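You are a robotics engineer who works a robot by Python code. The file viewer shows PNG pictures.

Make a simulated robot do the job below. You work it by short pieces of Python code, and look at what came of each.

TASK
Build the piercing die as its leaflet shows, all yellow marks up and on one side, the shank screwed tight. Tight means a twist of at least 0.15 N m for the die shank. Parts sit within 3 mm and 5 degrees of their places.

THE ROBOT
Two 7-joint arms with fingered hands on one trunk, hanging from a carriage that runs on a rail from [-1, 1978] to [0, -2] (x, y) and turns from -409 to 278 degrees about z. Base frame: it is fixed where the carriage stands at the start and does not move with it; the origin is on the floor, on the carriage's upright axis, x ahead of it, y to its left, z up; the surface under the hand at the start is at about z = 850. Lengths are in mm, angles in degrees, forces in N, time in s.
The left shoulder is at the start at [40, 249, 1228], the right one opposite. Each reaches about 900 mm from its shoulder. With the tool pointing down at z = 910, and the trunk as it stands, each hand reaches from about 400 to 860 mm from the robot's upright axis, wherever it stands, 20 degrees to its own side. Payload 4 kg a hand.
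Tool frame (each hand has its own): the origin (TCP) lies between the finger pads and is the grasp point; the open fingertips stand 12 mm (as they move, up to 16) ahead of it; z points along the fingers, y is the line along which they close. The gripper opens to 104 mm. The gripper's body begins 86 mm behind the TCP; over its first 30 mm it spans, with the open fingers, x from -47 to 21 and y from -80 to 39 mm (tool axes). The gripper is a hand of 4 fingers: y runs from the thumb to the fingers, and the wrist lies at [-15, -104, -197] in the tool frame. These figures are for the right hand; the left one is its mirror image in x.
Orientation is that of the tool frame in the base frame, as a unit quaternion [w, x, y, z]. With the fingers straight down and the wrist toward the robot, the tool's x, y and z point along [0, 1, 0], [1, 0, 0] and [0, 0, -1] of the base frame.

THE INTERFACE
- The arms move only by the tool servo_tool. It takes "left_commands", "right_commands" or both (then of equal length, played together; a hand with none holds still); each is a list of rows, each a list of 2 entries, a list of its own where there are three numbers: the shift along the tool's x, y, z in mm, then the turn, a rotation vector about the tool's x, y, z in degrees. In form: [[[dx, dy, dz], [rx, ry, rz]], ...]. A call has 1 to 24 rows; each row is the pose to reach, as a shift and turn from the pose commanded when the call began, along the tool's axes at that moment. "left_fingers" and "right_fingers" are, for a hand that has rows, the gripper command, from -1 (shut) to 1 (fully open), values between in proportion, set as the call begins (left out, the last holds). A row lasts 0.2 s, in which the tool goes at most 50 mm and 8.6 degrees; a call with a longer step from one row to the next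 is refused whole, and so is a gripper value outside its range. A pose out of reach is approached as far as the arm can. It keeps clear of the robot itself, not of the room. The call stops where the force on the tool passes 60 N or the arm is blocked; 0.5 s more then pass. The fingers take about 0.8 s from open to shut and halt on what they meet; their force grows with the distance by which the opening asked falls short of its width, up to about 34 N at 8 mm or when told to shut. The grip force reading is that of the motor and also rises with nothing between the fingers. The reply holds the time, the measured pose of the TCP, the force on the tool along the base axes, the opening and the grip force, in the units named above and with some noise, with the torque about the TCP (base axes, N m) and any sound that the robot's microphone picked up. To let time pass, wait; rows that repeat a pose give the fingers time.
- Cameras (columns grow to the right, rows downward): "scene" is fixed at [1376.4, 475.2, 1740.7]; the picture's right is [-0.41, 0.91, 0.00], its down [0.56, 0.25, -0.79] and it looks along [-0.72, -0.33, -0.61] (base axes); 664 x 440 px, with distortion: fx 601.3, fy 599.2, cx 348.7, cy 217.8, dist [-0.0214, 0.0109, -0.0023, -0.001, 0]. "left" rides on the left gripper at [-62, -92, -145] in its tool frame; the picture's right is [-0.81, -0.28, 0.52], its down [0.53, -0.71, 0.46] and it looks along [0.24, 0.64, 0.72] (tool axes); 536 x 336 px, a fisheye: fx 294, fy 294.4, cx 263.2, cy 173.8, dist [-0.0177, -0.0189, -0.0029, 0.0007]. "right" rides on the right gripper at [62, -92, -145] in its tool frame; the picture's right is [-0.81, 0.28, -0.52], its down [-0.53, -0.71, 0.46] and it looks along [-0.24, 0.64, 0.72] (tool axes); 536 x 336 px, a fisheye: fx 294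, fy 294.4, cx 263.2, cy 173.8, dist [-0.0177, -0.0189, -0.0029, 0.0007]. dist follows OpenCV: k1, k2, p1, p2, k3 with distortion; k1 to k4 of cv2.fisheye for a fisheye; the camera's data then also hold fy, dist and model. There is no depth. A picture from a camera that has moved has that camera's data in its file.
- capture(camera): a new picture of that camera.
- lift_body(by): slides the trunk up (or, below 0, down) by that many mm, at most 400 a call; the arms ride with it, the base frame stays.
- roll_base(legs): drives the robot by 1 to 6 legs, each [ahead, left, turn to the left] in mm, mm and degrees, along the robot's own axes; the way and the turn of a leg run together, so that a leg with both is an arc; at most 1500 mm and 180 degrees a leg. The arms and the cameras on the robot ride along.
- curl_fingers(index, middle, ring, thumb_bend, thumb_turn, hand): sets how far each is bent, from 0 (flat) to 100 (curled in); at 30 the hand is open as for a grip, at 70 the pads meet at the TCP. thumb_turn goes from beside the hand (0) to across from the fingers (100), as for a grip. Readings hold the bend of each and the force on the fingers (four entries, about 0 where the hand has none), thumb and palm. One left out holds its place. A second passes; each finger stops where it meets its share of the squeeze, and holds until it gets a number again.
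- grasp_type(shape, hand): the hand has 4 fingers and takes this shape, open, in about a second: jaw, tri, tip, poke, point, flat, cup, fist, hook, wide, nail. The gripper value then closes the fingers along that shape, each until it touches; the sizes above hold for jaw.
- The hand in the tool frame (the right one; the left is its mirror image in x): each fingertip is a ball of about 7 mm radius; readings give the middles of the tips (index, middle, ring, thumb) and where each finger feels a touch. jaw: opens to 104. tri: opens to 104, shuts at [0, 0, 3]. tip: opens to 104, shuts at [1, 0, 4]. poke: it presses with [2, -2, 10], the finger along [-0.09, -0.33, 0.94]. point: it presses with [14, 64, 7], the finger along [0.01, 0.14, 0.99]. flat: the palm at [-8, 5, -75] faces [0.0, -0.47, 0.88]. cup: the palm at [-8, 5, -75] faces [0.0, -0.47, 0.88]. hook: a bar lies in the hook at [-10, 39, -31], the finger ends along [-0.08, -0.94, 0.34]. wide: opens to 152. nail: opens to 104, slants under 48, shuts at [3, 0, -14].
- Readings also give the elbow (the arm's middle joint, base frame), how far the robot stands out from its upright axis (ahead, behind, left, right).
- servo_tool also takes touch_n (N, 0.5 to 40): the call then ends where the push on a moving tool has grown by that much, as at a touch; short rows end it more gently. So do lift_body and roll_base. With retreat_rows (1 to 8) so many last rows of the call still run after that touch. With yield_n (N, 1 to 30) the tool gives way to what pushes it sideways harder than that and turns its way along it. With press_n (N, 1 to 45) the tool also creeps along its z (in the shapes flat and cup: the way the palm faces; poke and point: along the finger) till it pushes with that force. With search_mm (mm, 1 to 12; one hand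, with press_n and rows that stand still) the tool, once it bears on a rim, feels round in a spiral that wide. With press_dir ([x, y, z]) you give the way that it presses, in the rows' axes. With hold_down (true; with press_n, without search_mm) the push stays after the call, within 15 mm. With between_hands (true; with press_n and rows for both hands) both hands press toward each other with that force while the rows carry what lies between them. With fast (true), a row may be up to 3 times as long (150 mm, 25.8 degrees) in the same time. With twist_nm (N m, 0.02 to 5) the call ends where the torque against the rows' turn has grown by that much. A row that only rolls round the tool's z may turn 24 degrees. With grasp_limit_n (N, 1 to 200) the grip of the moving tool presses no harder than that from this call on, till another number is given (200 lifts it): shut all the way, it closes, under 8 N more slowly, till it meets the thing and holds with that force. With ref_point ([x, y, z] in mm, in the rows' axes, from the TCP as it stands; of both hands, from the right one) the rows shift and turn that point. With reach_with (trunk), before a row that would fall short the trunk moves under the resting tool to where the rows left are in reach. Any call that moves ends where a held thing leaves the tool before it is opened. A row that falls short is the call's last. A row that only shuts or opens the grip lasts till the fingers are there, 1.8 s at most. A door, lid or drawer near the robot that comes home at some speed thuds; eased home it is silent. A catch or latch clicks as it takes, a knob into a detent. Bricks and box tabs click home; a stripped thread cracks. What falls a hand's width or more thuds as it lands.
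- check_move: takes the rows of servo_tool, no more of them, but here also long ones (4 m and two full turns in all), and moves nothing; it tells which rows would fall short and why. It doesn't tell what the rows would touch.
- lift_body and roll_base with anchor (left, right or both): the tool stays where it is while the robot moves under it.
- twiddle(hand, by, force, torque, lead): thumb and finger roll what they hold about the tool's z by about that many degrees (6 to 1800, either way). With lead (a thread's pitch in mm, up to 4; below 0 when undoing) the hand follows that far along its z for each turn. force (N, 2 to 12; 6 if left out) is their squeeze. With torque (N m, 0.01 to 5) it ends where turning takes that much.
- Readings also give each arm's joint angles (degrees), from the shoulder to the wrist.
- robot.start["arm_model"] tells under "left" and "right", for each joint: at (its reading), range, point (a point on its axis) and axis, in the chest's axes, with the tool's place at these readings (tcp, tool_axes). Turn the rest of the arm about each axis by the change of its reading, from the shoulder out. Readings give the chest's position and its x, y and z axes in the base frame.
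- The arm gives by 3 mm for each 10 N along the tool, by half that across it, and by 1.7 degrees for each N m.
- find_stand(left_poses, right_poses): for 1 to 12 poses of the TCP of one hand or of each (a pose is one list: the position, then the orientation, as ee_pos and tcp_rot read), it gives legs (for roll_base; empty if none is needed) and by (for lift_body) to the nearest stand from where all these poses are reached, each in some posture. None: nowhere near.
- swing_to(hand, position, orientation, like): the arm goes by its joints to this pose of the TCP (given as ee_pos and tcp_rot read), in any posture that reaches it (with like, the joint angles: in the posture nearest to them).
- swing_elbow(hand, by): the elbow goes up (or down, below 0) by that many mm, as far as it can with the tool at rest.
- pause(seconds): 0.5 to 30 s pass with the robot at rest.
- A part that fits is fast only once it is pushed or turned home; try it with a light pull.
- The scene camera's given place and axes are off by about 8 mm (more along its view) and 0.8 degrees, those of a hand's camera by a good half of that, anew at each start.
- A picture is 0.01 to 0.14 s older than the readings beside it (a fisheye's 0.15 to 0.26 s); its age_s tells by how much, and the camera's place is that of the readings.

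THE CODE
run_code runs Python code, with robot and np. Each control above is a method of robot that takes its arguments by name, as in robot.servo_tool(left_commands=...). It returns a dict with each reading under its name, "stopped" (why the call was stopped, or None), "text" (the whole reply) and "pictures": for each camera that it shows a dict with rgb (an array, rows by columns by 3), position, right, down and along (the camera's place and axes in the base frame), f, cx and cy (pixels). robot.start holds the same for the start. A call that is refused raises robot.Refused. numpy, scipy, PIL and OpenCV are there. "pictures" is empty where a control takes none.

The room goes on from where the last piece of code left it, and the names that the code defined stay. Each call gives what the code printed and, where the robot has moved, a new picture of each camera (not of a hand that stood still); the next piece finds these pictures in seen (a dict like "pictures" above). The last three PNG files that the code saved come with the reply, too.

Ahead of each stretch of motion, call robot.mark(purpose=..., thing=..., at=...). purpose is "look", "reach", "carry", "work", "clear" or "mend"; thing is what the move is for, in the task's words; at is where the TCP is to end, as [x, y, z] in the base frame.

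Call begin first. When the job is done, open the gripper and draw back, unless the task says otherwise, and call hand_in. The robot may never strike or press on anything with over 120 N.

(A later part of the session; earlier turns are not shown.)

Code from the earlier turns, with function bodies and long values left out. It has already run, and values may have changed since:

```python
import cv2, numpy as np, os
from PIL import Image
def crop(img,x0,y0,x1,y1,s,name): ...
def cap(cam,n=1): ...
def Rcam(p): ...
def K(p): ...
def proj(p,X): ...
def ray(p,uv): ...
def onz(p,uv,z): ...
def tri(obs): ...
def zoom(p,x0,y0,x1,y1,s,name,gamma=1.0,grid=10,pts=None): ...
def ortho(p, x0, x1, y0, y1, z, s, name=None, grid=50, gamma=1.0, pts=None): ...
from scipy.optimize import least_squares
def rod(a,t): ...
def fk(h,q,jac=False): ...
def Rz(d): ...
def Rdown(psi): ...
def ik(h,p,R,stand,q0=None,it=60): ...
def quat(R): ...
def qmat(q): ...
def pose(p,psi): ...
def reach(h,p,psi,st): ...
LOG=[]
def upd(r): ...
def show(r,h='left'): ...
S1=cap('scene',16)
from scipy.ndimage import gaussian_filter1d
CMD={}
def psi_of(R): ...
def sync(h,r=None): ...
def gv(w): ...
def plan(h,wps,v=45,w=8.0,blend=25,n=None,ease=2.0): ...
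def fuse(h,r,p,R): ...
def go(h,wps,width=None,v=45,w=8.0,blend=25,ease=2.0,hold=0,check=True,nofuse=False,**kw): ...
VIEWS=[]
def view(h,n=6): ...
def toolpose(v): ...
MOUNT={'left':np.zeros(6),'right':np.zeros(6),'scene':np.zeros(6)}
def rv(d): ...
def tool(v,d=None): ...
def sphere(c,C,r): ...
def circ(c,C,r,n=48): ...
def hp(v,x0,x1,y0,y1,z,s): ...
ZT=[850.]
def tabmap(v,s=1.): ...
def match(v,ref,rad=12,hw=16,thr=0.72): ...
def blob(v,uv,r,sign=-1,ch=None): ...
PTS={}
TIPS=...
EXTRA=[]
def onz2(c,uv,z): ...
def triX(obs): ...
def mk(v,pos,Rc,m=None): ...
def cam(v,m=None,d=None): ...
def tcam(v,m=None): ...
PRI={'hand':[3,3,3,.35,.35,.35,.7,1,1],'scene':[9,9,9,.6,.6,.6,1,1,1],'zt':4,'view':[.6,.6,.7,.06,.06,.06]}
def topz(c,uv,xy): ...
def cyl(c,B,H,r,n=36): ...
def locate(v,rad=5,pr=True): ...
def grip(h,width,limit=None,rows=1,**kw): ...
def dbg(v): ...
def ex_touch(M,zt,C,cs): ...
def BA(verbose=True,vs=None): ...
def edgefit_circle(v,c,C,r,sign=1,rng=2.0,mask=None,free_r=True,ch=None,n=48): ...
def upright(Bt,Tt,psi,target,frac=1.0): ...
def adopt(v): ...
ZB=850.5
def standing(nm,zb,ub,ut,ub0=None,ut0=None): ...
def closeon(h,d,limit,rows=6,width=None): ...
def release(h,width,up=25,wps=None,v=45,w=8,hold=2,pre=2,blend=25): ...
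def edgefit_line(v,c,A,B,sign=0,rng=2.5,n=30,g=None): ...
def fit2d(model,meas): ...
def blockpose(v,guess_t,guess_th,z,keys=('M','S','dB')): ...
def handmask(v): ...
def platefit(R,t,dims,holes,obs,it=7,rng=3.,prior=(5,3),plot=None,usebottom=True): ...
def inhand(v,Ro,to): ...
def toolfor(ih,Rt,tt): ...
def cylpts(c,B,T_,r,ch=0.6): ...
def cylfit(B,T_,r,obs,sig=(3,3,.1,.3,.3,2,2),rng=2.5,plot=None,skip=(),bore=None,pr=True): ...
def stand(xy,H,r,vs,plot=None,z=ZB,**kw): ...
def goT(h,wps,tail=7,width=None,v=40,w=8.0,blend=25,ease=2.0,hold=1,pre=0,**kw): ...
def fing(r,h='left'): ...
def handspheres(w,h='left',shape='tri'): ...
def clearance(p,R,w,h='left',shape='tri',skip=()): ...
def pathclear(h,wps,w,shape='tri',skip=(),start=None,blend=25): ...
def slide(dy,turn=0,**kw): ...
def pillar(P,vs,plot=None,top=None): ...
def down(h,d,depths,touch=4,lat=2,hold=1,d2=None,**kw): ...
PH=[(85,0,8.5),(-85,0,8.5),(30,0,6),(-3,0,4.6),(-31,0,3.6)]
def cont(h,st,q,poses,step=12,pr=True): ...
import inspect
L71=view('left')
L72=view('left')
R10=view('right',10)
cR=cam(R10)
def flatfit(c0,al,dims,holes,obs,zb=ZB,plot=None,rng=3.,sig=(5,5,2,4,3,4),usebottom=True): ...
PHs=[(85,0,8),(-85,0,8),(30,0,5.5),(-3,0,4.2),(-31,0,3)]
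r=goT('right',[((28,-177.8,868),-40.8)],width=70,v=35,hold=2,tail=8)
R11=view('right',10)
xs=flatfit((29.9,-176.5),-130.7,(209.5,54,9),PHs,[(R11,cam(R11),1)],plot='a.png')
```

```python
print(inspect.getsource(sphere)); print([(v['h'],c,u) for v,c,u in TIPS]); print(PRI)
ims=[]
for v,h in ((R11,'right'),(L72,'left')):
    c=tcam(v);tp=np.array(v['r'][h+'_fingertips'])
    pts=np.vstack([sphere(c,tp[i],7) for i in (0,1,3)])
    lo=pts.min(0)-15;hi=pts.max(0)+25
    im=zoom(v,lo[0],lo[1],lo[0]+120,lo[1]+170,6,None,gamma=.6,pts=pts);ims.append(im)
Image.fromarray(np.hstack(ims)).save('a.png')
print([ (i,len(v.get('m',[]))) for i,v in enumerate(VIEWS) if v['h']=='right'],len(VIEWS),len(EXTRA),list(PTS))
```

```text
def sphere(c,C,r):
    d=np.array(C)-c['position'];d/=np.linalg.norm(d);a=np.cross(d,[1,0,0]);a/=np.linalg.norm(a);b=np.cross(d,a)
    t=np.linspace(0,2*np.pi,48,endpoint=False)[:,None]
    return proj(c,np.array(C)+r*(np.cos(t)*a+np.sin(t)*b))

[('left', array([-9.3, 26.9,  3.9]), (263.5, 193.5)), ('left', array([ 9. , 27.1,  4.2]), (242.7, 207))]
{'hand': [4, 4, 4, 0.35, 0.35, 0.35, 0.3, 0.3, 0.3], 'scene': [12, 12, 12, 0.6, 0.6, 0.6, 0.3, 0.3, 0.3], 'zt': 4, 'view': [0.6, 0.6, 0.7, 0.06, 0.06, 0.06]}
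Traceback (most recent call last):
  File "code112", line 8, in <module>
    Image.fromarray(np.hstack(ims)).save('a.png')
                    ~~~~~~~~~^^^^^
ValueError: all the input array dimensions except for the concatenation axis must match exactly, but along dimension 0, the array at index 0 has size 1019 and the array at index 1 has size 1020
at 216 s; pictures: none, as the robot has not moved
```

```python
Image.fromarray(np.hstack([i[:1000] for i in ims])).save('a.png')
print([ (i,len(v.get('m',[]))) for i,v in enumerate(VIEWS) if v['h']=='right'],len(VIEWS),len(EXTRA),list(PTS))
```

```text
[(1, 33), (3, 35), (77, 43), (78, 22)] 79 1 ['rackA', 'rackB', 'pilB', 'dowB']
at 216 s; pictures: a.png
```

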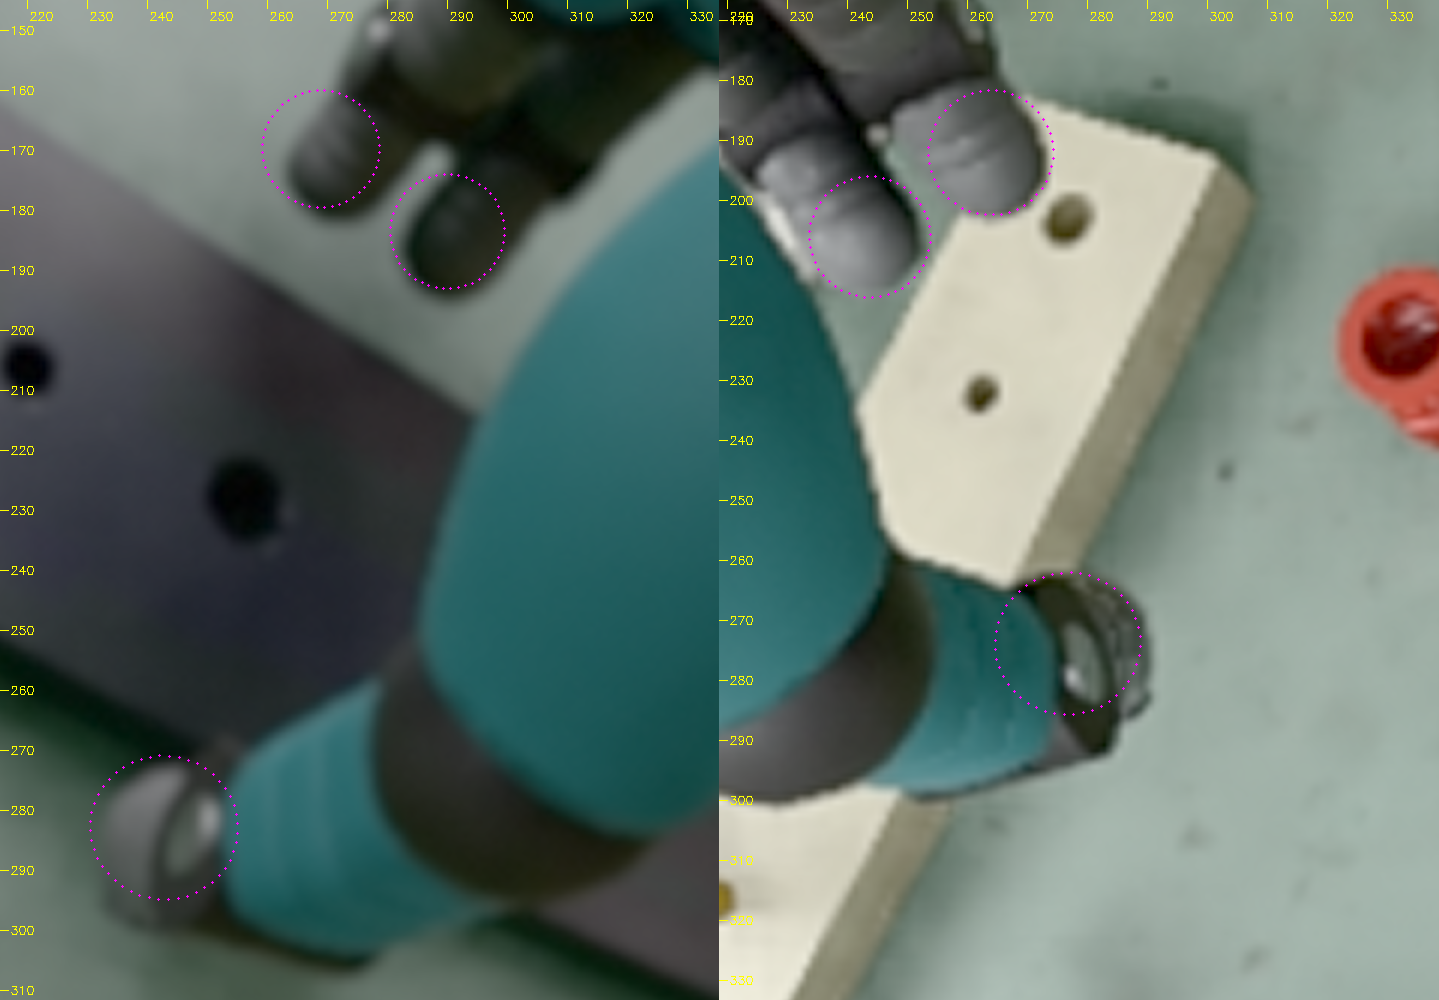

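```python
TIPR=[]
c=tcam(R11);tp=np.array(R11['r']['right_fingertips'])
TIPR+= [(R11,tp[0],proj(c,tp[0])+[2.2,2.0]),(R11,tp[1],proj(c,tp[1])+[1.2,1.2])]
def BAR(vs,extra=None):
    cs=cam(S1);x0=np.r_[MOUNT['right'],np.concatenate([v.get('d',np.zeros(6)) for v in vs])]
    W=[onz2(cs,v['m'][:,:2],ZT[0]) for v in vs]
    def res(x):
        out=[x[:9]/PRI['hand'],(x[9:].reshape(-1,6)/np.array([.9,.9,.9,.07,.07,.07])).ravel()]
        for k,v in enumerate(vs):
            e=(W[k]-onz2(cam(v,x[:9],x[9+6*k:15+6*k]),v['m'][:,2:4],ZT[0]))[:,:2]/.7;out.append((e/np.sqrt(1+(e**2).sum(1,keepdims=True)/4)).ravel())
        for v,Cc,u in TIPR: out.append((proj(tcam(v,x[:9]),Cc)-u)/1.)
        if extra: out.append(extra(x[:9],{id(v):x[9+6*k:15+6*k] for k,v in enumerate(vs)}))
        return np.concatenate(out)
    s=least_squares(res,x0);x=s.x;MOUNT['right']=x[:9]
    for k,v in enumerate(vs): v['d']=x[9+6*k:15+6*k]
    print('right',x[:9],np.sqrt(np.diag(np.linalg.inv(s.jac.T@s.jac)))[:9],'cost',s.cost);print(x[9:].reshape(-1,6));print([proj(tcam(v),Cc)-u for v,Cc,u in TIPR])
RV_=[v for v in VIEWS if v['h']=='right']
BAR(RV_)
print(tool(R10)[0],tool(R11)[0])
xs=flatfit((29.9,-176.5),-130.7,(209.5,54,9),PHs,[(R11,cam(R11),1),(R10,cam(R10),1)],plot='a.png')
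print(inhand(R11,Rz(xs[2]),np.r_[xs[:2],ZB+xs[5]]))
```

```text
right [ 2.08 -2.88 -0.91  0.54 -0.23 -0.21 -0.18  0.   -0.01] [0.57 0.76 0.83 0.11 0.09 0.07 0.17 0.28 0.28] cost 51.670587709754386
[[-0.36 -0.58  0.3   0.01 -0.   -0.01]
 [-0.8  -0.2   0.5   0.01  0.01 -0.05]
 [-0.04 -0.09 -0.3  -0.    0.02  0.05]
 [ 1.46  0.49 -0.02 -0.01  0.    0.02]]
[array([-0.77, -0.26]), array([0.28, 0.6 ])]
[  30.26 -175.67  961.71] [  30.52 -176.55  869.64]
flat n [163, 190] c [  30.11 -176.3 ] al -130.68 dims [208.99  53.03   9.6 ] sd [0.05 0.1  0.06 0.24 0.15 0.18]
(array([[-1.,  0.,  0.],
       [ 0.,  1., -0.],
       [-0., -0., -1.]]), array([-0.08, -0.44,  9.54]))
at 216 s; pictures: a.png
```

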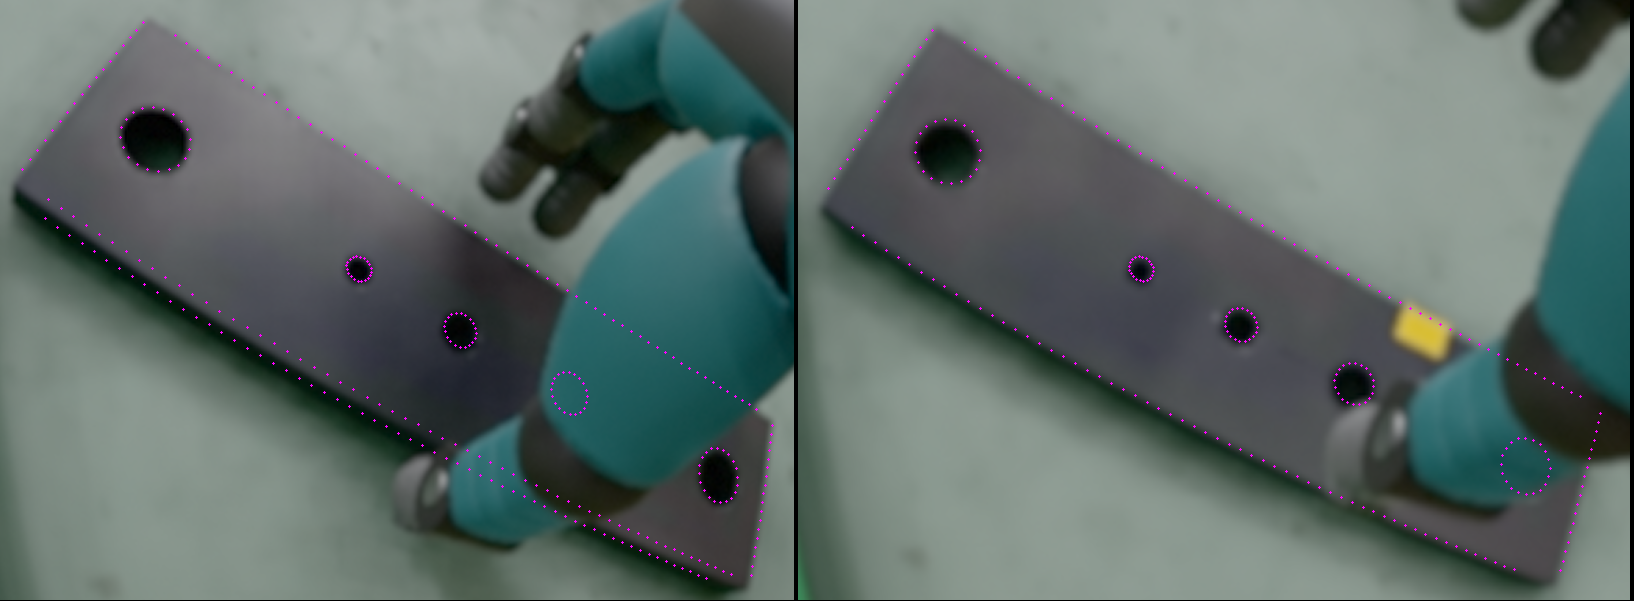

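```python
adopt(R11)
r=down('right',(0,0),[3,5.5,7,8,9,10],touch=2.5,lat=0,hold=1)
```

```text
t=217.3 stop: stopped in row 6 (right hand): the force on the tool changed by as much as was asked; the commanded pose now lies on the row's line, as far along as the tool got | right [  28.5 -176.7  862.7] psi -40.8 zax [-0.15  0.06] F [-0.1, -0.4, 1.9] T [-0.06, -0.05, -0.04] w 68.6 g 0.1
  tips [[9.7, 42.2, 4.6], [-9.2, 41.8, 3.8], [-25.6, -6.4, -54.5], [0.5, -42.4, 3.3]] touch [None, [-12.3, 41.1, 12.3], None, None] ff [0.1, 1.8, 0.1, 0.0, 0.1, 0.0]
at 217 s; pictures: scene, right
```

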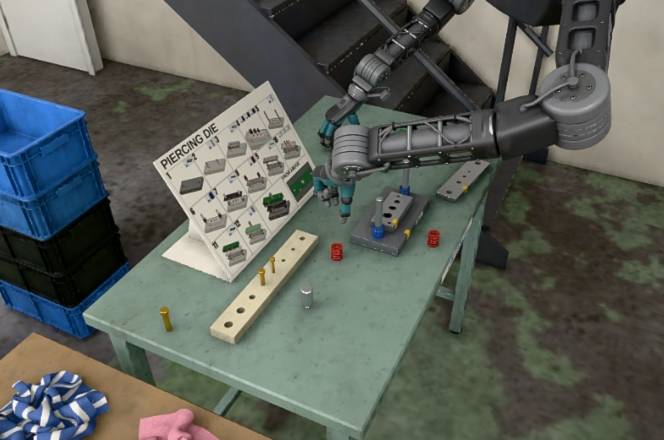

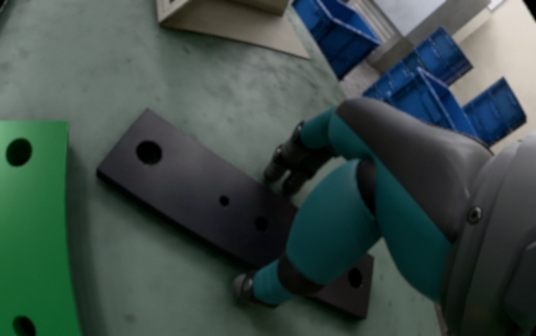

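```python
r=closeon('right',(0,0,0),14,rows=5)
```

```text
t=219.3 stop: None | right [  27.9 -177.5  861.6] psi -40.8 zax [-0.05  0.1 ] F [1.1, 0.1, 0.8] T [-0.02, -0.05, -0.04] w 49.4 g 14.3
  tips [[8.6, 32.5, 3.7], [-9.0, 32.2, 4.0], [-24.7, -6.0, -62.2], [0.0, -34.0, 2.2]] ff [7.9, 6.7, 0.0, 0.0, 12.8, 0.0] touch [[9.1, 28.1, 4.6], [-9.2, 27.4, 4.0], None, [0.1, -29.5, 3.2]]
at 219 s; pictures: scene, right
```

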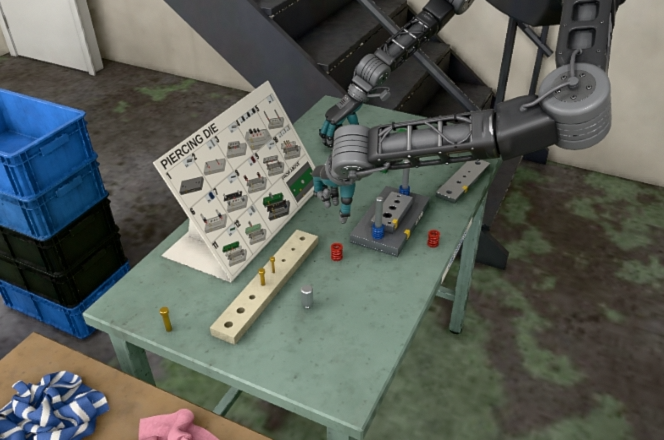

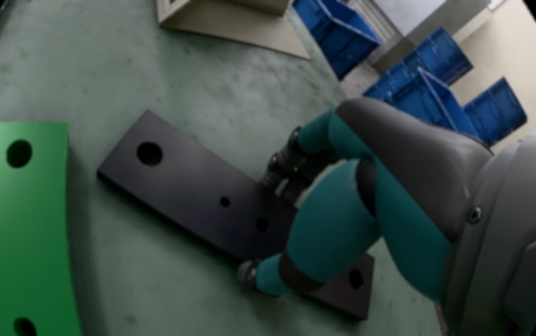

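```python
robot.mark(purpose='carry',thing='stripper plate',at=[301,88,905])
rows=[[[0,0,-z],[0,0,0]] for z in (0,1.5,4,8,13,18,21,22,22,22)]
r=upd(robot.servo_tool(right_commands=rows,right_fingers=-1.,grasp_limit_n=18))
if r['stopped']: sync('right',r)
else: CMD['right']['p']=CMD['right']['p']+CMD['right']['R']@[0,0,-22]
show(r,'right');fing(r,'right')
R12=view('right',10);locate(R12)
p,R=tool(R12)
Rs,ts=platefit(Rz(-130.7),np.array([30,-176.3,p[2]-3]),(209.5,55,9),PHs,[(R12,cam(R12),1)],prior=(3,3),plot='a.png')
print(inhand(R12,Rs,ts))
```

```text
t=221.1 stop: stopped in row 7 (right hand): the held thing left the tool; the commanded pose is now the measured one | right [  30.7 -178.7  878.8] psi -40.8 zax [-0.1   0.21] F [0.6, 1.2, -1.2] T [-0.01, 0.02, 0.01] w 14.0 g 0.0
  tips [[7.7, 15.7, 4.1], [-8.9, 14.4, 4.4], [-24.9, -6.9, -55.7], [-0.1, -13.4, 3.4]] touch None ff [0.1, 0.0, 0.0, 0.0, 0.0, 0.0]
locate n 30 d [ 0.32  0.86  0.95 -0.02  0.03  0.04] sd [0.27 0.19 0.17] tool [  30.77 -176.98  879.33] cmd [  30.7 -178.7  878.8]
fit n [23] medres 0.19 t [  25.65 -174.36  882.31] rot [   6.19    7.03 -128.8 ] sd [1.06 0.87 1.96 1.97 0.81 1.08]
(array([[-0.99,  0.03, -0.12],
       [ 0.03,  1.  ,  0.05],
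       [ 0.12,  0.05, -0.99]]), array([-1.35, -5.6 , -2.97]))
at 221 s; pictures: scene, right, a.png
```

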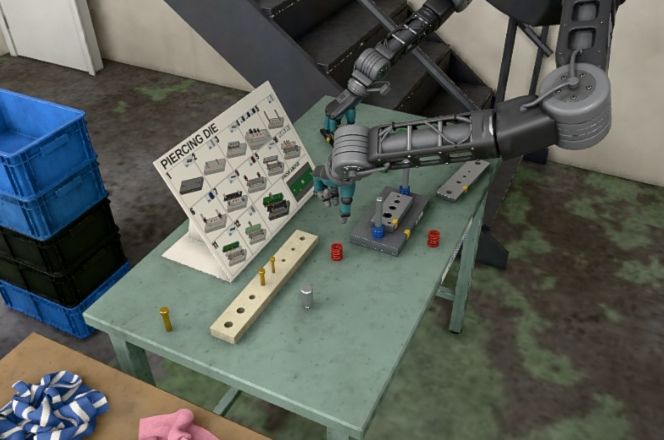

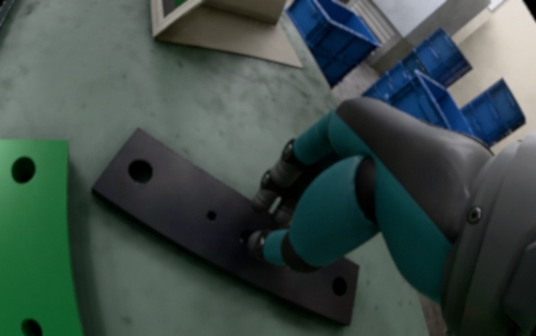

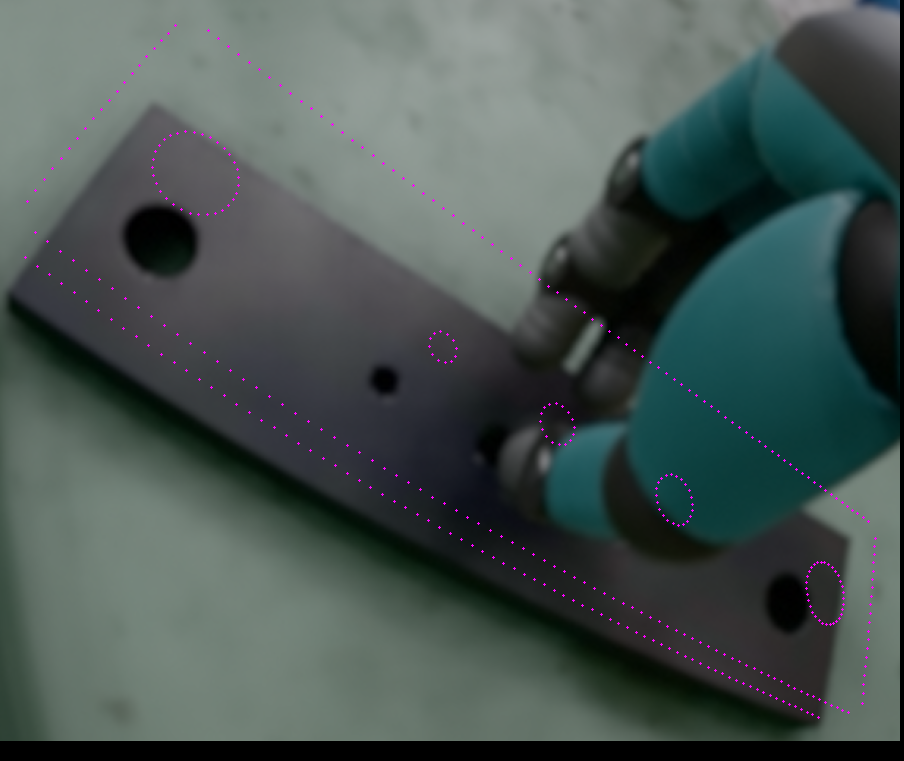

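```python
print(r['text'][:1500])
for e in LOG:
    for h in ('left','right'):
        t=e.get(h+'_touch')
        if t and any(x is not None and x[2]>6.5 for x in t): print(round(e['time'],1),h,e[h+'_shape'],e[h+'_gripper_width'],e[h+'_fingertips'],t,e[h+'_finger forces'])
print('wide grips')
for e in LOG:
    for h in ('left','right'):
        t=e.get(h+'_touch')
        if t and e[h+'_gripper_width']>40: print(round(e['time'],1),h,e[h+'_gripper_width'],e[h+'_grasp_force'],e[h+'_fingertips'],t,e[h+'_wrist_force'])
xs=flatfit((30,-176.3),-130.7,(209.5,55,9.5),PHs,[(R12,cam(R12),1)],plot='a.png')
zoom(R11,85,150,265,300,7,'b.png',gamma=.5);
```

```text
time: 221.1
left_ee_pos: [519.0, 50.5, 1028.8]
left_tcp_rot: [0.0, 0.94, -0.342, 0.002]
left_wrist_force: [-0.3, 0.5, 1.1]
left_torque: [-0.05, -0.03, -0.01]
left_gripper_width: 43.4
left_grasp_force: 0.0
left_shape: tri
left_bend: [54.0, 54.0, 95.0, 53.0, 100.0]
left_finger forces: [0.0, 0.0, 0.0, 0.0, 0.0, 0.0]
left_fingertips: [[-9.3, 28.4, 3.5], [8.6, 28.3, 4.5], [25.4, -7.6, -55.3], [0.8, -28.6, 2.3]]
left_joint angles: [44.8, 58.0, -67.8, 88.5, 102.6, -52.4, -67.1]
left_elbow: [511.9, 442.9, 1342.9]
right_ee_pos: [30.7, -178.7, 878.8]
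right_tcp_rot: [-0.002, 0.909, 0.416, 0.0]
right_wrist_force: [0.6, 1.2, -1.2]
right_torque: [-0.01, 0.02, 0.01]
right_gripper_width: 14.0
right_grasp_force: 0.0
right_shape: tri
right_bend: [64.0, 64.0, 95.0, 65.0, 100.0]
right_finger forces: [0.1, 0.0, 0.0, 0.0, 0.0, 0.0]
right_fingertips: [[7.7, 15.7, 4.1], [-8.9, 14.4, 4.4], [-24.9, -6.9, -55.7], [-0.1, -13.4, 3.4]]
right_joint angles: [-21.0, 37.7, -22.8, 106.0, 4.8, -37.2, 31.5]
right_elbow: [-353.1, 8.4, 1219.8]
right joints allow a turn about the tool's z of: [70.0, -40.0]
trunk travel left (down, up): [-596.0, 167.0]
robot x, y, heading: [-1.1, 262.1, -51.0]
stands out: [543.0, 99.0, 583.0, 519.0]
chest position: [-0.5, 263.5, 1475.7]
chest axes: [[0.6351, -0.7724, 0.0], [0.7724, 0.6351, 0.0], [0.0, 0.0, 1.0]]
stopped in row 7 (right hand): the held thing left the tool; the commanded pose is now the measured one
12.9 left tri 25.3 [[-8.2, 19.6, 4.5], [9.6, 18.8, 4.4], [24.8, -7.2, -55.6], [-1.1, -18.0, 2.3]] [[-12.4, 18.5, 11.7], None, None, [-5.0, -21.1, 12.1]] [0.5, 0.1, 0.0, 0.1, 6.8, 0.0]
13.8 left tri 23.1 [[-8.7, 20.5, 5.0], [9.6, 18.8, 4.4], [24.8, -7.2, -55.6], [0.0, -24.4, 3.7]] [[-9.5, 21.7, 12.9], None, None, [-3.8, -27.2, 12.9]] [2.6, 0.0, 0.0, 0.0, 1.7, 0.1]
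15.1 left tri 0.0 [[-9.0, 4.9, 5.5], [9.5, 4.5, 4.2], [24.8, -7.2, -55.6], [0.7, -11.8, 3.1]] [[-5.8, 0.7, 5.7], None, None, [-1.7, -13.9, 9.6]] [1.3, 0.0, 0.0, 0.0, 4.9, 0.1]
217.3 right tri 68.6 [[9.7, 42.2, 4.6], [-9.2, 41.8, 3.8], [-25.6, -6.4, -54.5], [0.5, -42.4, 3.3]] [None, [-12.3, 41.1, 12.3], None, None] [0.1, 1.8, 0.1, 0.0, 0.1, 0.0]
wide grips
67.1 left 51.5 11.7 [[-8.5, 33.3, 4.0], [7.9, 32.4, 3.8], [24.6, -7.2, -58.2], [-0.5, -32.7, 2.9]] [[-7.6, 27.5, 4.4], [8.6, 28.5, 4.4], None, [0.3, -28.6, 2.8]] [0.0, -0.9, -0.2]
67.8 left 47.3 20.1 [[-9.3, 31.5, 4.4], [8.5, 32.6, 3.5], [24.7, -6.2, -63.9], [-0.5, -32.7, 2.9]] [[-7.8, 27.8, 4.2], [8.1, 28.3, 4.2], None, [0.5, -28.0, 2.7]] [1.2, 0.0, -0.8]
69.5 left 45.9 19.8 [[-9.3, 31.5, 4.4], [8.5, 32.6, 3.5], [24.4, -5.0, -65.2], [-0.5, -32.7, 2.9]] [[-8.8, 28.0, 4.7], [8.2, 28.2, 3.6], None, [0.1, -27.8, 2.6]] [0.4, -1.0, -10.8]
73.2 left 46.2 20.0 [[-9.3, 31.5, 4.4], [8.5, 32.6, 3.5], [24.8, -4.4, -65.3], [-0.5, -32.7, 2.9]] [[-8.5, 28.1, 4.2], [7.8, 28.5, 3.9], None, [0.1, -28.1, 3.5]] [0.0, 0.1, -9.8]
74.4 left 46.2 19.7 [[-9.3, 31.5, 4.4], [8.5, 32.6, 3.5], [24.8, -4.4, -65.3], [-0.5, -32.7, 2.9]] [[-8.7, 28.5, 4.3], [8.3, 27.6, 4.1], None, [-0.2, -28.3, 2.8]] [-0.2, 0.1, -10.7]
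76.9 left 46.2 19.9 [[-7.9, 32.2, 3.7], [8.5, 32.6, 3.5], [24.8, -4.4, -65.3], [-0.5, -32.7, 2.9]] [[-7.5, 28.1, 4.4], [8.1, 28.4, 4.5], None, [-0.6, -27.6, 3.0]] [-0.3, 0.5, -8.3]
217.3 right 68.6 0.1 [[9.7, 42.2, 4.6], [-9.2, 41.8, 3.8], [-25.6, -6.4, -54.5], [0.5, -42.4, 3.3]] [None, [-12.3, 41.1, 12.3], None, None] [-0.1, -0.4, 1.9]
219.3 right 49.4 14.3 [[8.6, 32.5, 3.7], [-9.0, 32.2, 4.0], [-24.7, -6.0, -62.2], [0.0, -34.0, 2.2]] [[9.1, 28.1, 4.6], [-9.2, 27.4, 4.0], None, [0.1, -29.5, 3.2]] [1.1, 0.1, 0.8]
flat n [186] c [  28.81 -175.16] al -130.45 dims [210.41  52.26   8.29] sd [0.07 0.14 0.06 0.33 0.22 0.26]
at 221 s; pictures: a.png, b.png
```

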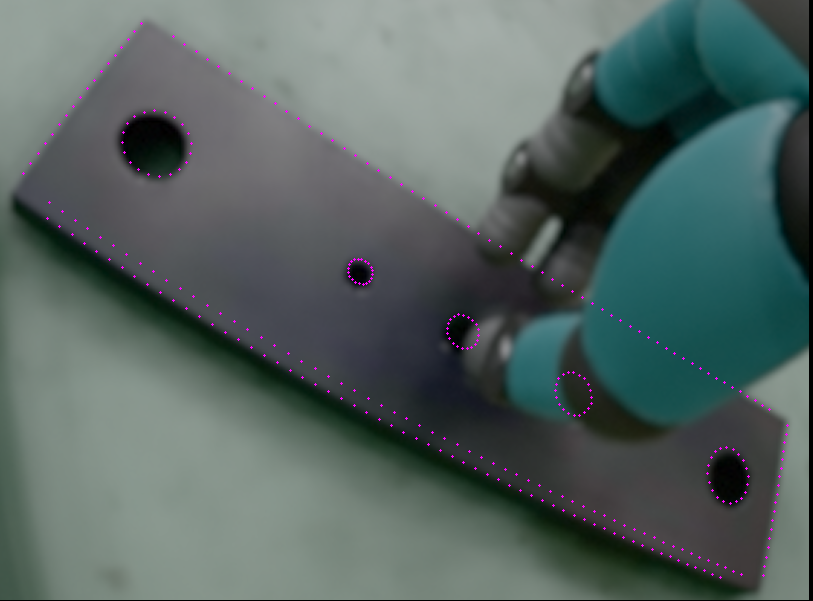

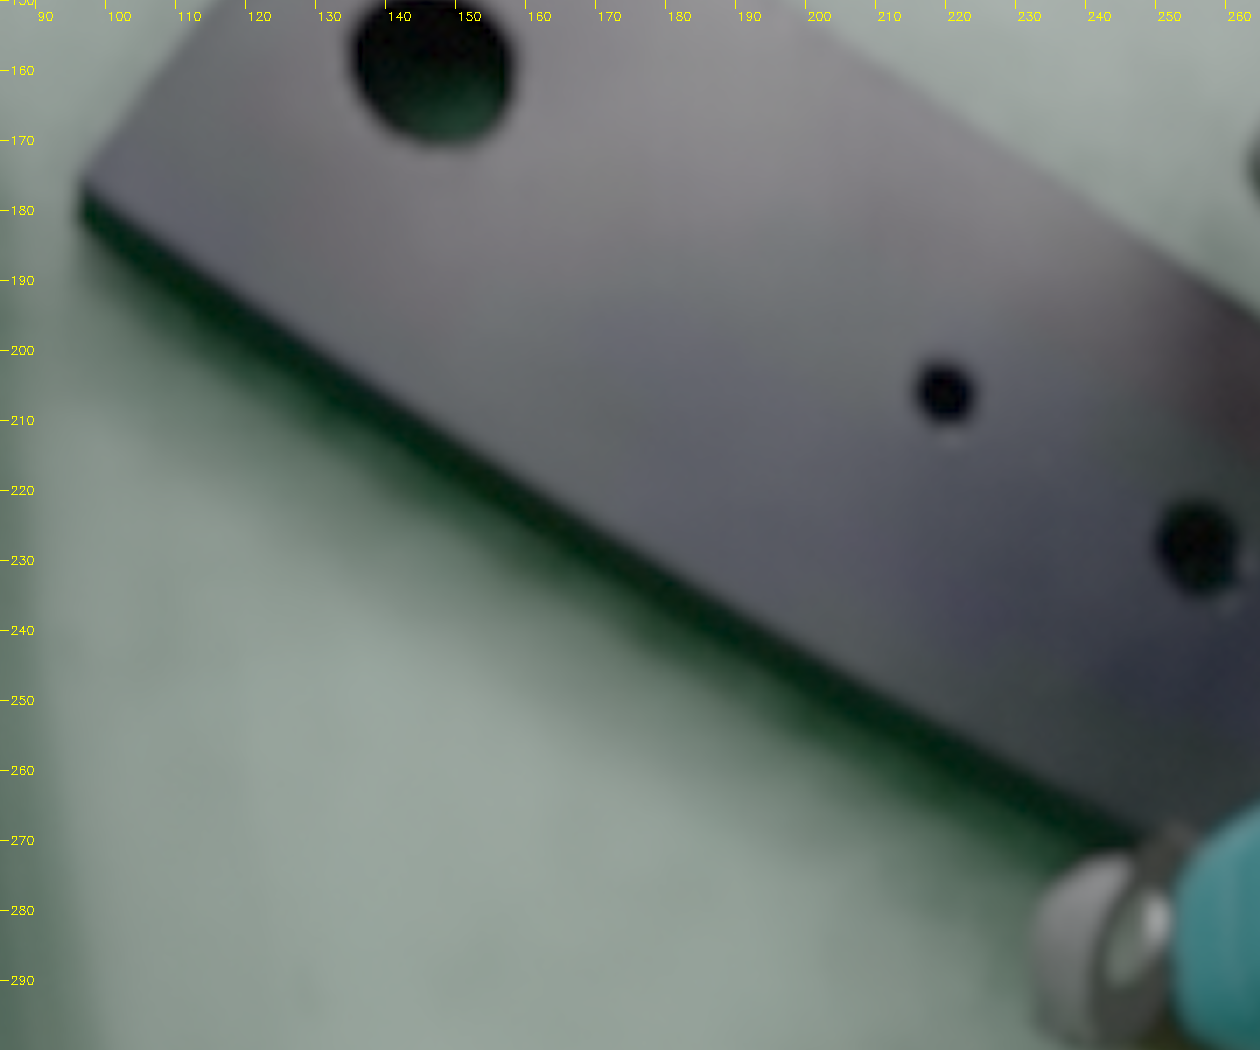

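```python
robot.mark(purpose='mend',thing='stripper plate',at=[29,-175.5,850])
r=upd(robot.grasp_type(shape='nail',hand='right'));show(r,'right');fing(r,'right')
adopt(R12)
r=go('right',[((28.8,-175.2,874),-40.5)],width=62,v=4,hold=3,nofuse=True,grasp_limit_n=200)
fing(r,'right');print(r['right_bend'])
R13=view('right',10);locate(R13)
zoom(R13,200,110,360,320,5,'a.png',gamma=.55);
```

```text
t=222.3 stop: None | right [  30.7 -178.7  878.8] psi -40.8 zax [-0.1   0.21] F [-0.6, -0.3, 0.3] T [0.03, -0.01, 0.04] w 94.0 g 0.0
  tips [[0.6, 56.8, 3.3], [-8.6, -4.8, -44.0], [-24.9, -6.9, -55.7], [0.0, -56.8, 2.0]] touch None ff [0.1, 0.1, 0.0, 0.0, 0.0, 0.0]
t=224.3 stop: None | right [  27.3 -177.8  874.1] psi -40.8 zax [-0.1   0.21] F [-0.9, 0.3, -0.2] T [-0.01, 0.01, 0.01] w 61.8 g 0.1
  tips [[0.0, 37.6, -4.0], [-9.1, -3.3, -47.2], [-24.9, -6.9, -55.7], [0.7, -38.5, -4.5]] touch None ff [0.0, 0.0, 0.1, 0.0, 0.1, 0.1]
[49.0, 93.0, 95.0, 38.0, 100.0]
locate n 20 d [ 1.09  1.7   0.03 -0.01  0.01  0.03] sd [0.28 0.21 0.18] tool [  28.07 -175.57  873.89] cmd [  28.8 -175.2  874. ]
at 224 s; pictures: scene, right, a.png
```

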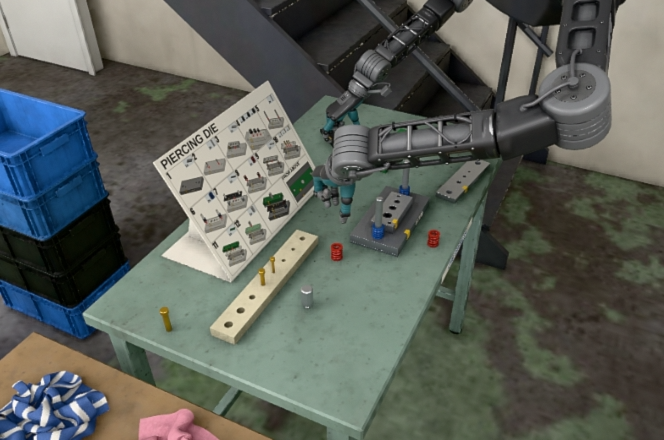

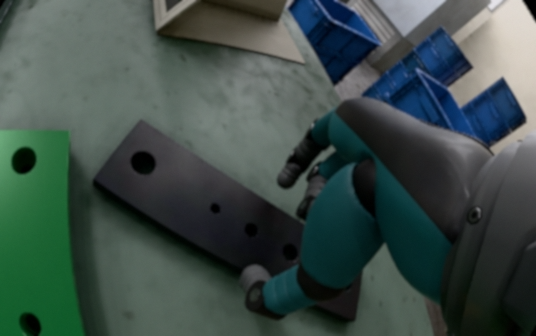

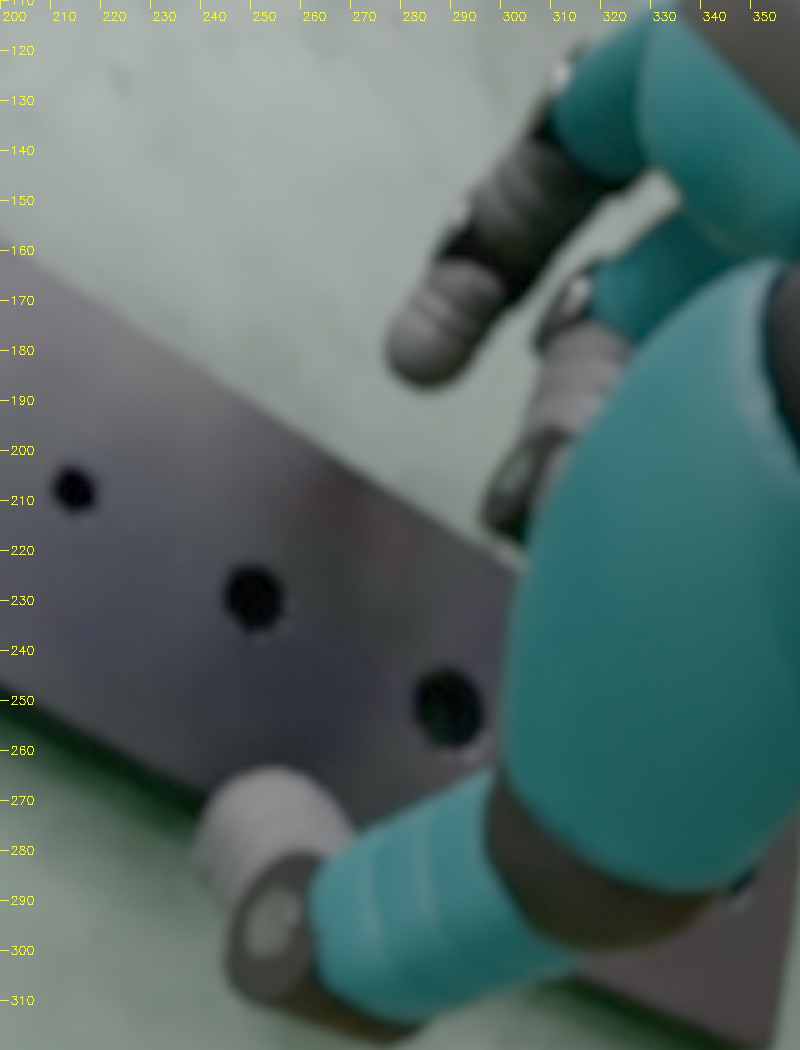

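```python
xs=flatfit((28.8,-175.2),-130.5,(209.5,54,9),PHs,[(R13,cam(R13),1)],plot='a.png',sig=(5,5,2,1,1,.5))
Ri,ti=inhand(R13,Rz(xs[2]),np.r_[xs[:2],ZB+xs[5]]);print(ti,np.degrees(np.arctan2(Ri[1,0],-Ri[0,0])))
# from the holes alone
c=cam(R13);H_=[]
for u_,v_,r_ in [PHs[1],PHs[4],PHs[3],PHs[2]]:
    C=np.r_[xs[:2],ZB+xs[5]]+Rz(xs[2])@[u_,0,0];C2,r2,e=edgefit_circle(R13,c,C,r_,sign=1);p,R=tool(R13);print(u_,R.T@(C2-p),r2,e)
```

```text
flat n [198] c [  27.66 -173.18] al -130.49 dims [208.55  54.86   9.77] sd [0.1  0.18 0.06 0.37 0.13 0.28]
[ 1.56 -1.85 13.62] 0.29532092913895175
-85 [86.33 -2.01 13.53] 8.578645397414801 0.11641175426129481
-31 [32.63 -1.76 13.58] 3.770900075037363 0.10269861816683523
-3 [ 4.98 -1.68 13.61] 5.203044587527152 0.19269238914608497
30 [-28.03  -1.45  13.65] 6.7087234834388445 0.25585438875685046
at 224 s; pictures: a.png
```

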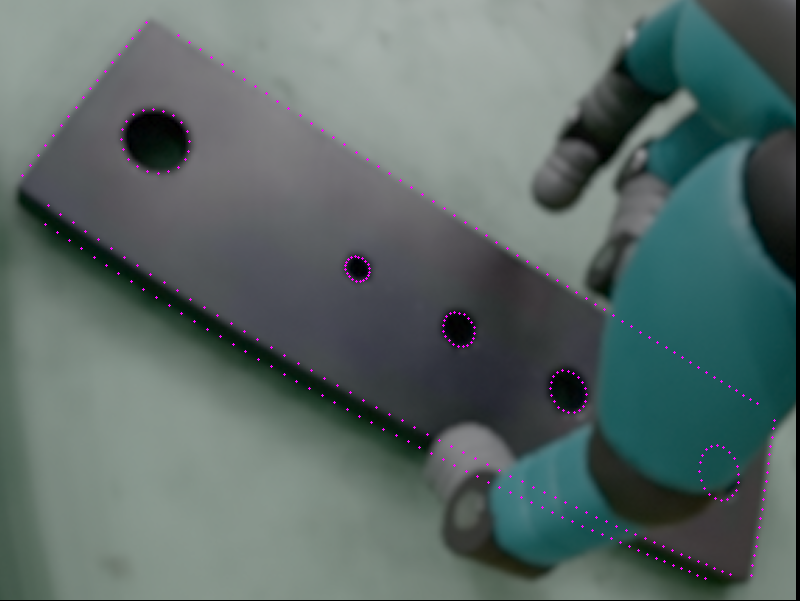

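```python
def holesz(v,c0,al,z0):
    c=cam(v);P=[]
    for u_,r_ in ((85,8.5),(-85,8.5)):
        C=np.r_[c0,z0]+Rz(al)@[u_,0,0];C2,r2,e=edgefit_circle(v,c,C,r_,sign=1,rng=2.5);P.append(C2)
    P=np.array(P);d=np.linalg.norm(P[0]-P[1]);P=c['position']+(P-c['position'])*170/d
    p,R=tool(v);print('d %.2f'%d,'z %.2f'%P[0,2],'centre',P.mean(0),'in tool',R.T@(P.mean(0)-p),'al',np.degrees(np.arctan2(*(P[0]-P[1])[1::-1])))
    return P
holesz(R11,(30.1,-176.3),-130.7,860);holesz(R12,(28.3,-174.5),-130.5,860)
for T in (8,9,10):
    c=cam(R13);p,R=tool(R13)
    C=np.r_[xs[:2],ZB+T]+Rz(xs[2])@[-85,0,0];C2,r2,e=edgefit_circle(R13,c,C,8.5,sign=1);print(T,R.T@(C2-p)-[85,0,0])
```

```text
d 169.47 z 859.52 centre [  29.83 -176.08  859.52] in tool [-0.1  -0.8  10.13] al -130.87733859730838
d 169.44 z 859.46 centre [  27.87 -173.96  859.46] in tool [ 0.39 -4.12 19.89] al -130.4849516988965
8 [ 1.6  -0.97 15.3 ]
9 [ 1.45 -1.57 14.3 ]
10 [ 1.3  -2.14 13.3 ]
at 224 s; pictures: none, as the robot has not moved
```

```python
adopt(R13)
d=CMD['right']['R']@[1.0,-1.1,0]
r=down('right',d[:2],[4,9,13,16,18,19.5,21,22,23,24],touch=5,lat=1,hold=1)
R14=view('right',10);locate(R14)
xs=flatfit((27.9,-174),-130.5,(209.5,54,9),PHs,[(R14,cam(R14),1)],plot='a.png',sig=(5,5,2,.3,.3,.1))
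print(inhand(R14,Rz(xs[2]),np.r_[xs[:2],ZB+xs[5]])[1])
```

```text
t=226.7 stop: stopped in row 9 (right hand): the force on the tool changed by as much as was asked; the commanded pose now lies on the row's line, as far along as the tool got | right [  27.8 -174.4  854.8] psi -40.8 zax [-0.1   0.21] F [-0.7, 0.2, 2.8] T [0.02, 0.06, -0.03] w 61.8 g 0.1
  tips [[0.0, 37.6, -4.0], [-9.1, -3.3, -47.2], [-24.9, -6.9, -55.7], [0.0, -39.5, -4.2]] touch [None, None, None, [-4.2, -39.3, 5.9]] ff [0.0, 0.0, 0.0, 0.1, 2.0, 0.1]
locate n 16 d [ 1.28  0.54  0.95 -0.01  0.01  0.03] sd [0.35 0.21 0.25] tool [  28.84 -173.79  855.81] cmd [  27.8 -174.4  854.8]
flat n [167] c [  28.21 -173.64] al -130.43 dims [209.19  55.19   9.04] sd [0.08 0.1  0.06 0.22 0.11 0.11]
[-0.3  -0.58 -3.72]
at 227 s; pictures: scene, right, a.png
```

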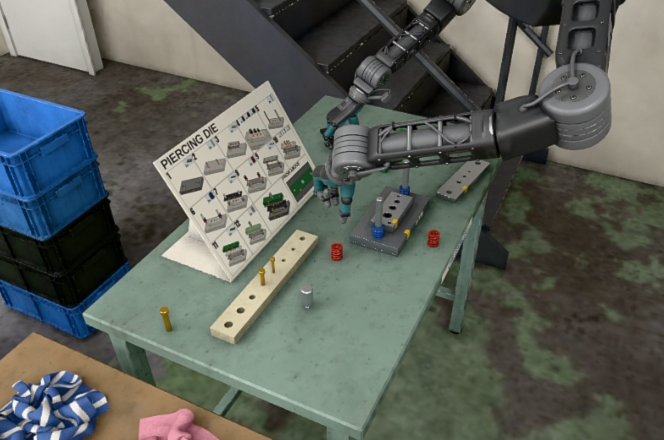

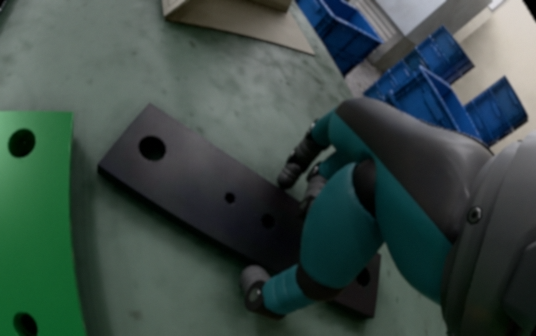

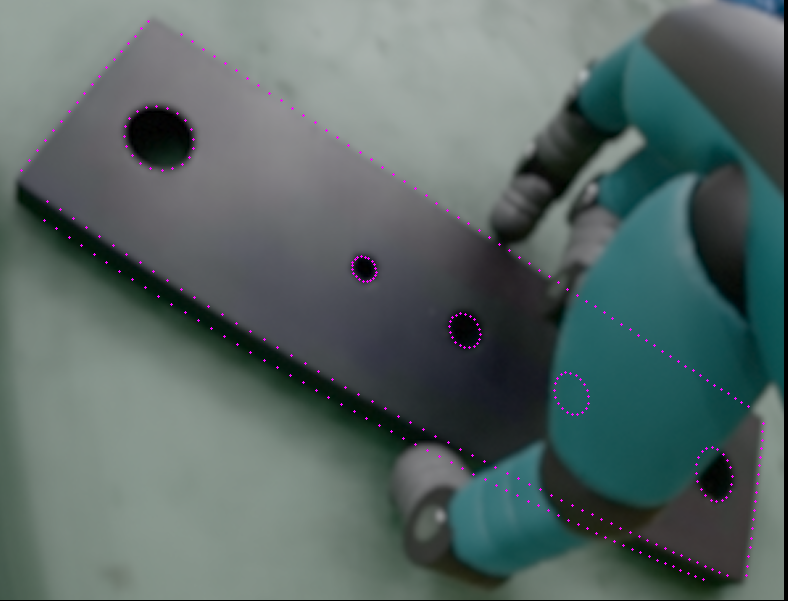

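```python
def rel(h,rows,**kw):
    r=upd(robot.servo_tool(**{h+'_commands':[[[float(x) for x in s],[float(x) for x in a]] for s,a in rows]},**kw))
    if r['stopped']: sync(h,r)
    else:
        s,a=rows[-1];CMD[h]['p']=CMD[h]['p']+CMD[h]['R']@np.array(s,float);CMD[h]['R']=CMD[h]['R']@rv(np.array(a,float))
    show(r,h);fing(r,h);return r
r=rel('right',[((0,0,1.4),(1.2,0,0)),((0,0,2.6),(2,0,0)),((0,0,2.6),(2,0,0))])
```

```text
t=227.3 stop: None | right [  28.4 -176.   854.7] psi -40.8 zax [-1.25  0.81] F [-0.6, 0.1, 6.6] T [-0.13, -0.18, -0.02] w 61.2 g 0.0
  tips [[0.5, 35.6, -4.6], [-9.1, -3.3, -47.2], [-24.9, -6.9, -55.7], [0.1, -39.2, -5.3]] touch [[3.2, 36.9, 4.2], None, None, None] ff [6.7, 0.0, 0.0, 0.0, 0.0, 0.0]
at 227 s; pictures: scene
```

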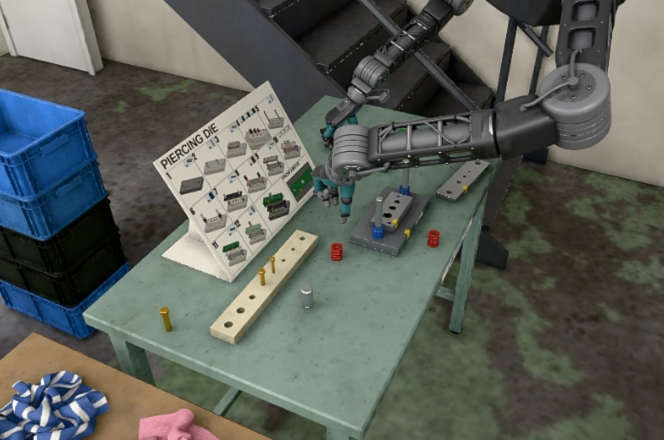

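```python
r=rel('right',[((0,0,0.9),(-1.1,0,0)),((0,0,1.6),(-1.1,0,0))]+[((0,0,1.8),(-1.1,0,0))]*3,right_fingers=-1.,grasp_limit_n=16)
R15=view('right',10);locate(R15)
zoom(R15,200,130,360,320,5,'a.png',gamma=.55);
xs=flatfit((27.9,-174),-130.5,(209.5,54,9),PHs,[(R15,cam(R15),1)],sig=(5,5,2,.3,.3,.1))
print(inhand(R15,Rz(xs[2]),np.r_[xs[:2],ZB+xs[5]])[1])
```

```text
t=228.8 stop: None | right [  27.9 -174.7  853.1] psi -40.7 zax [-0.9   0.59] F [-0.8, 1.3, 5.5] T [-0.01, 0.04, -0.03] w 52.7 g 4.4
  tips [[1.3, 30.7, -11.6], [-8.1, -4.0, -55.3], [-24.4, -6.2, -61.7], [0.3, -32.7, -11.0]] touch [[1.5, 27.3, -8.8], None, None, [0.4, -28.9, -7.4]] ff [3.7, 0.0, 0.0, 0.1, 5.8, 0.0]
locate n 13 d [ 0.21  0.39  1.29  0.02 -0.03  0.01] sd [0.62 0.25 0.53] tool [  27.93 -173.57  854.21] cmd [  27.75 -174.34  850.4 ]
flat n [165] c [  27.22 -173.48] al -130.45 dims [209.39  55.29   9.68] sd [0.09 0.13 0.06 0.24 0.13 0.18]
[-0.4  -0.7  -5.95]
at 229 s; pictures: scene, right, a.png
```

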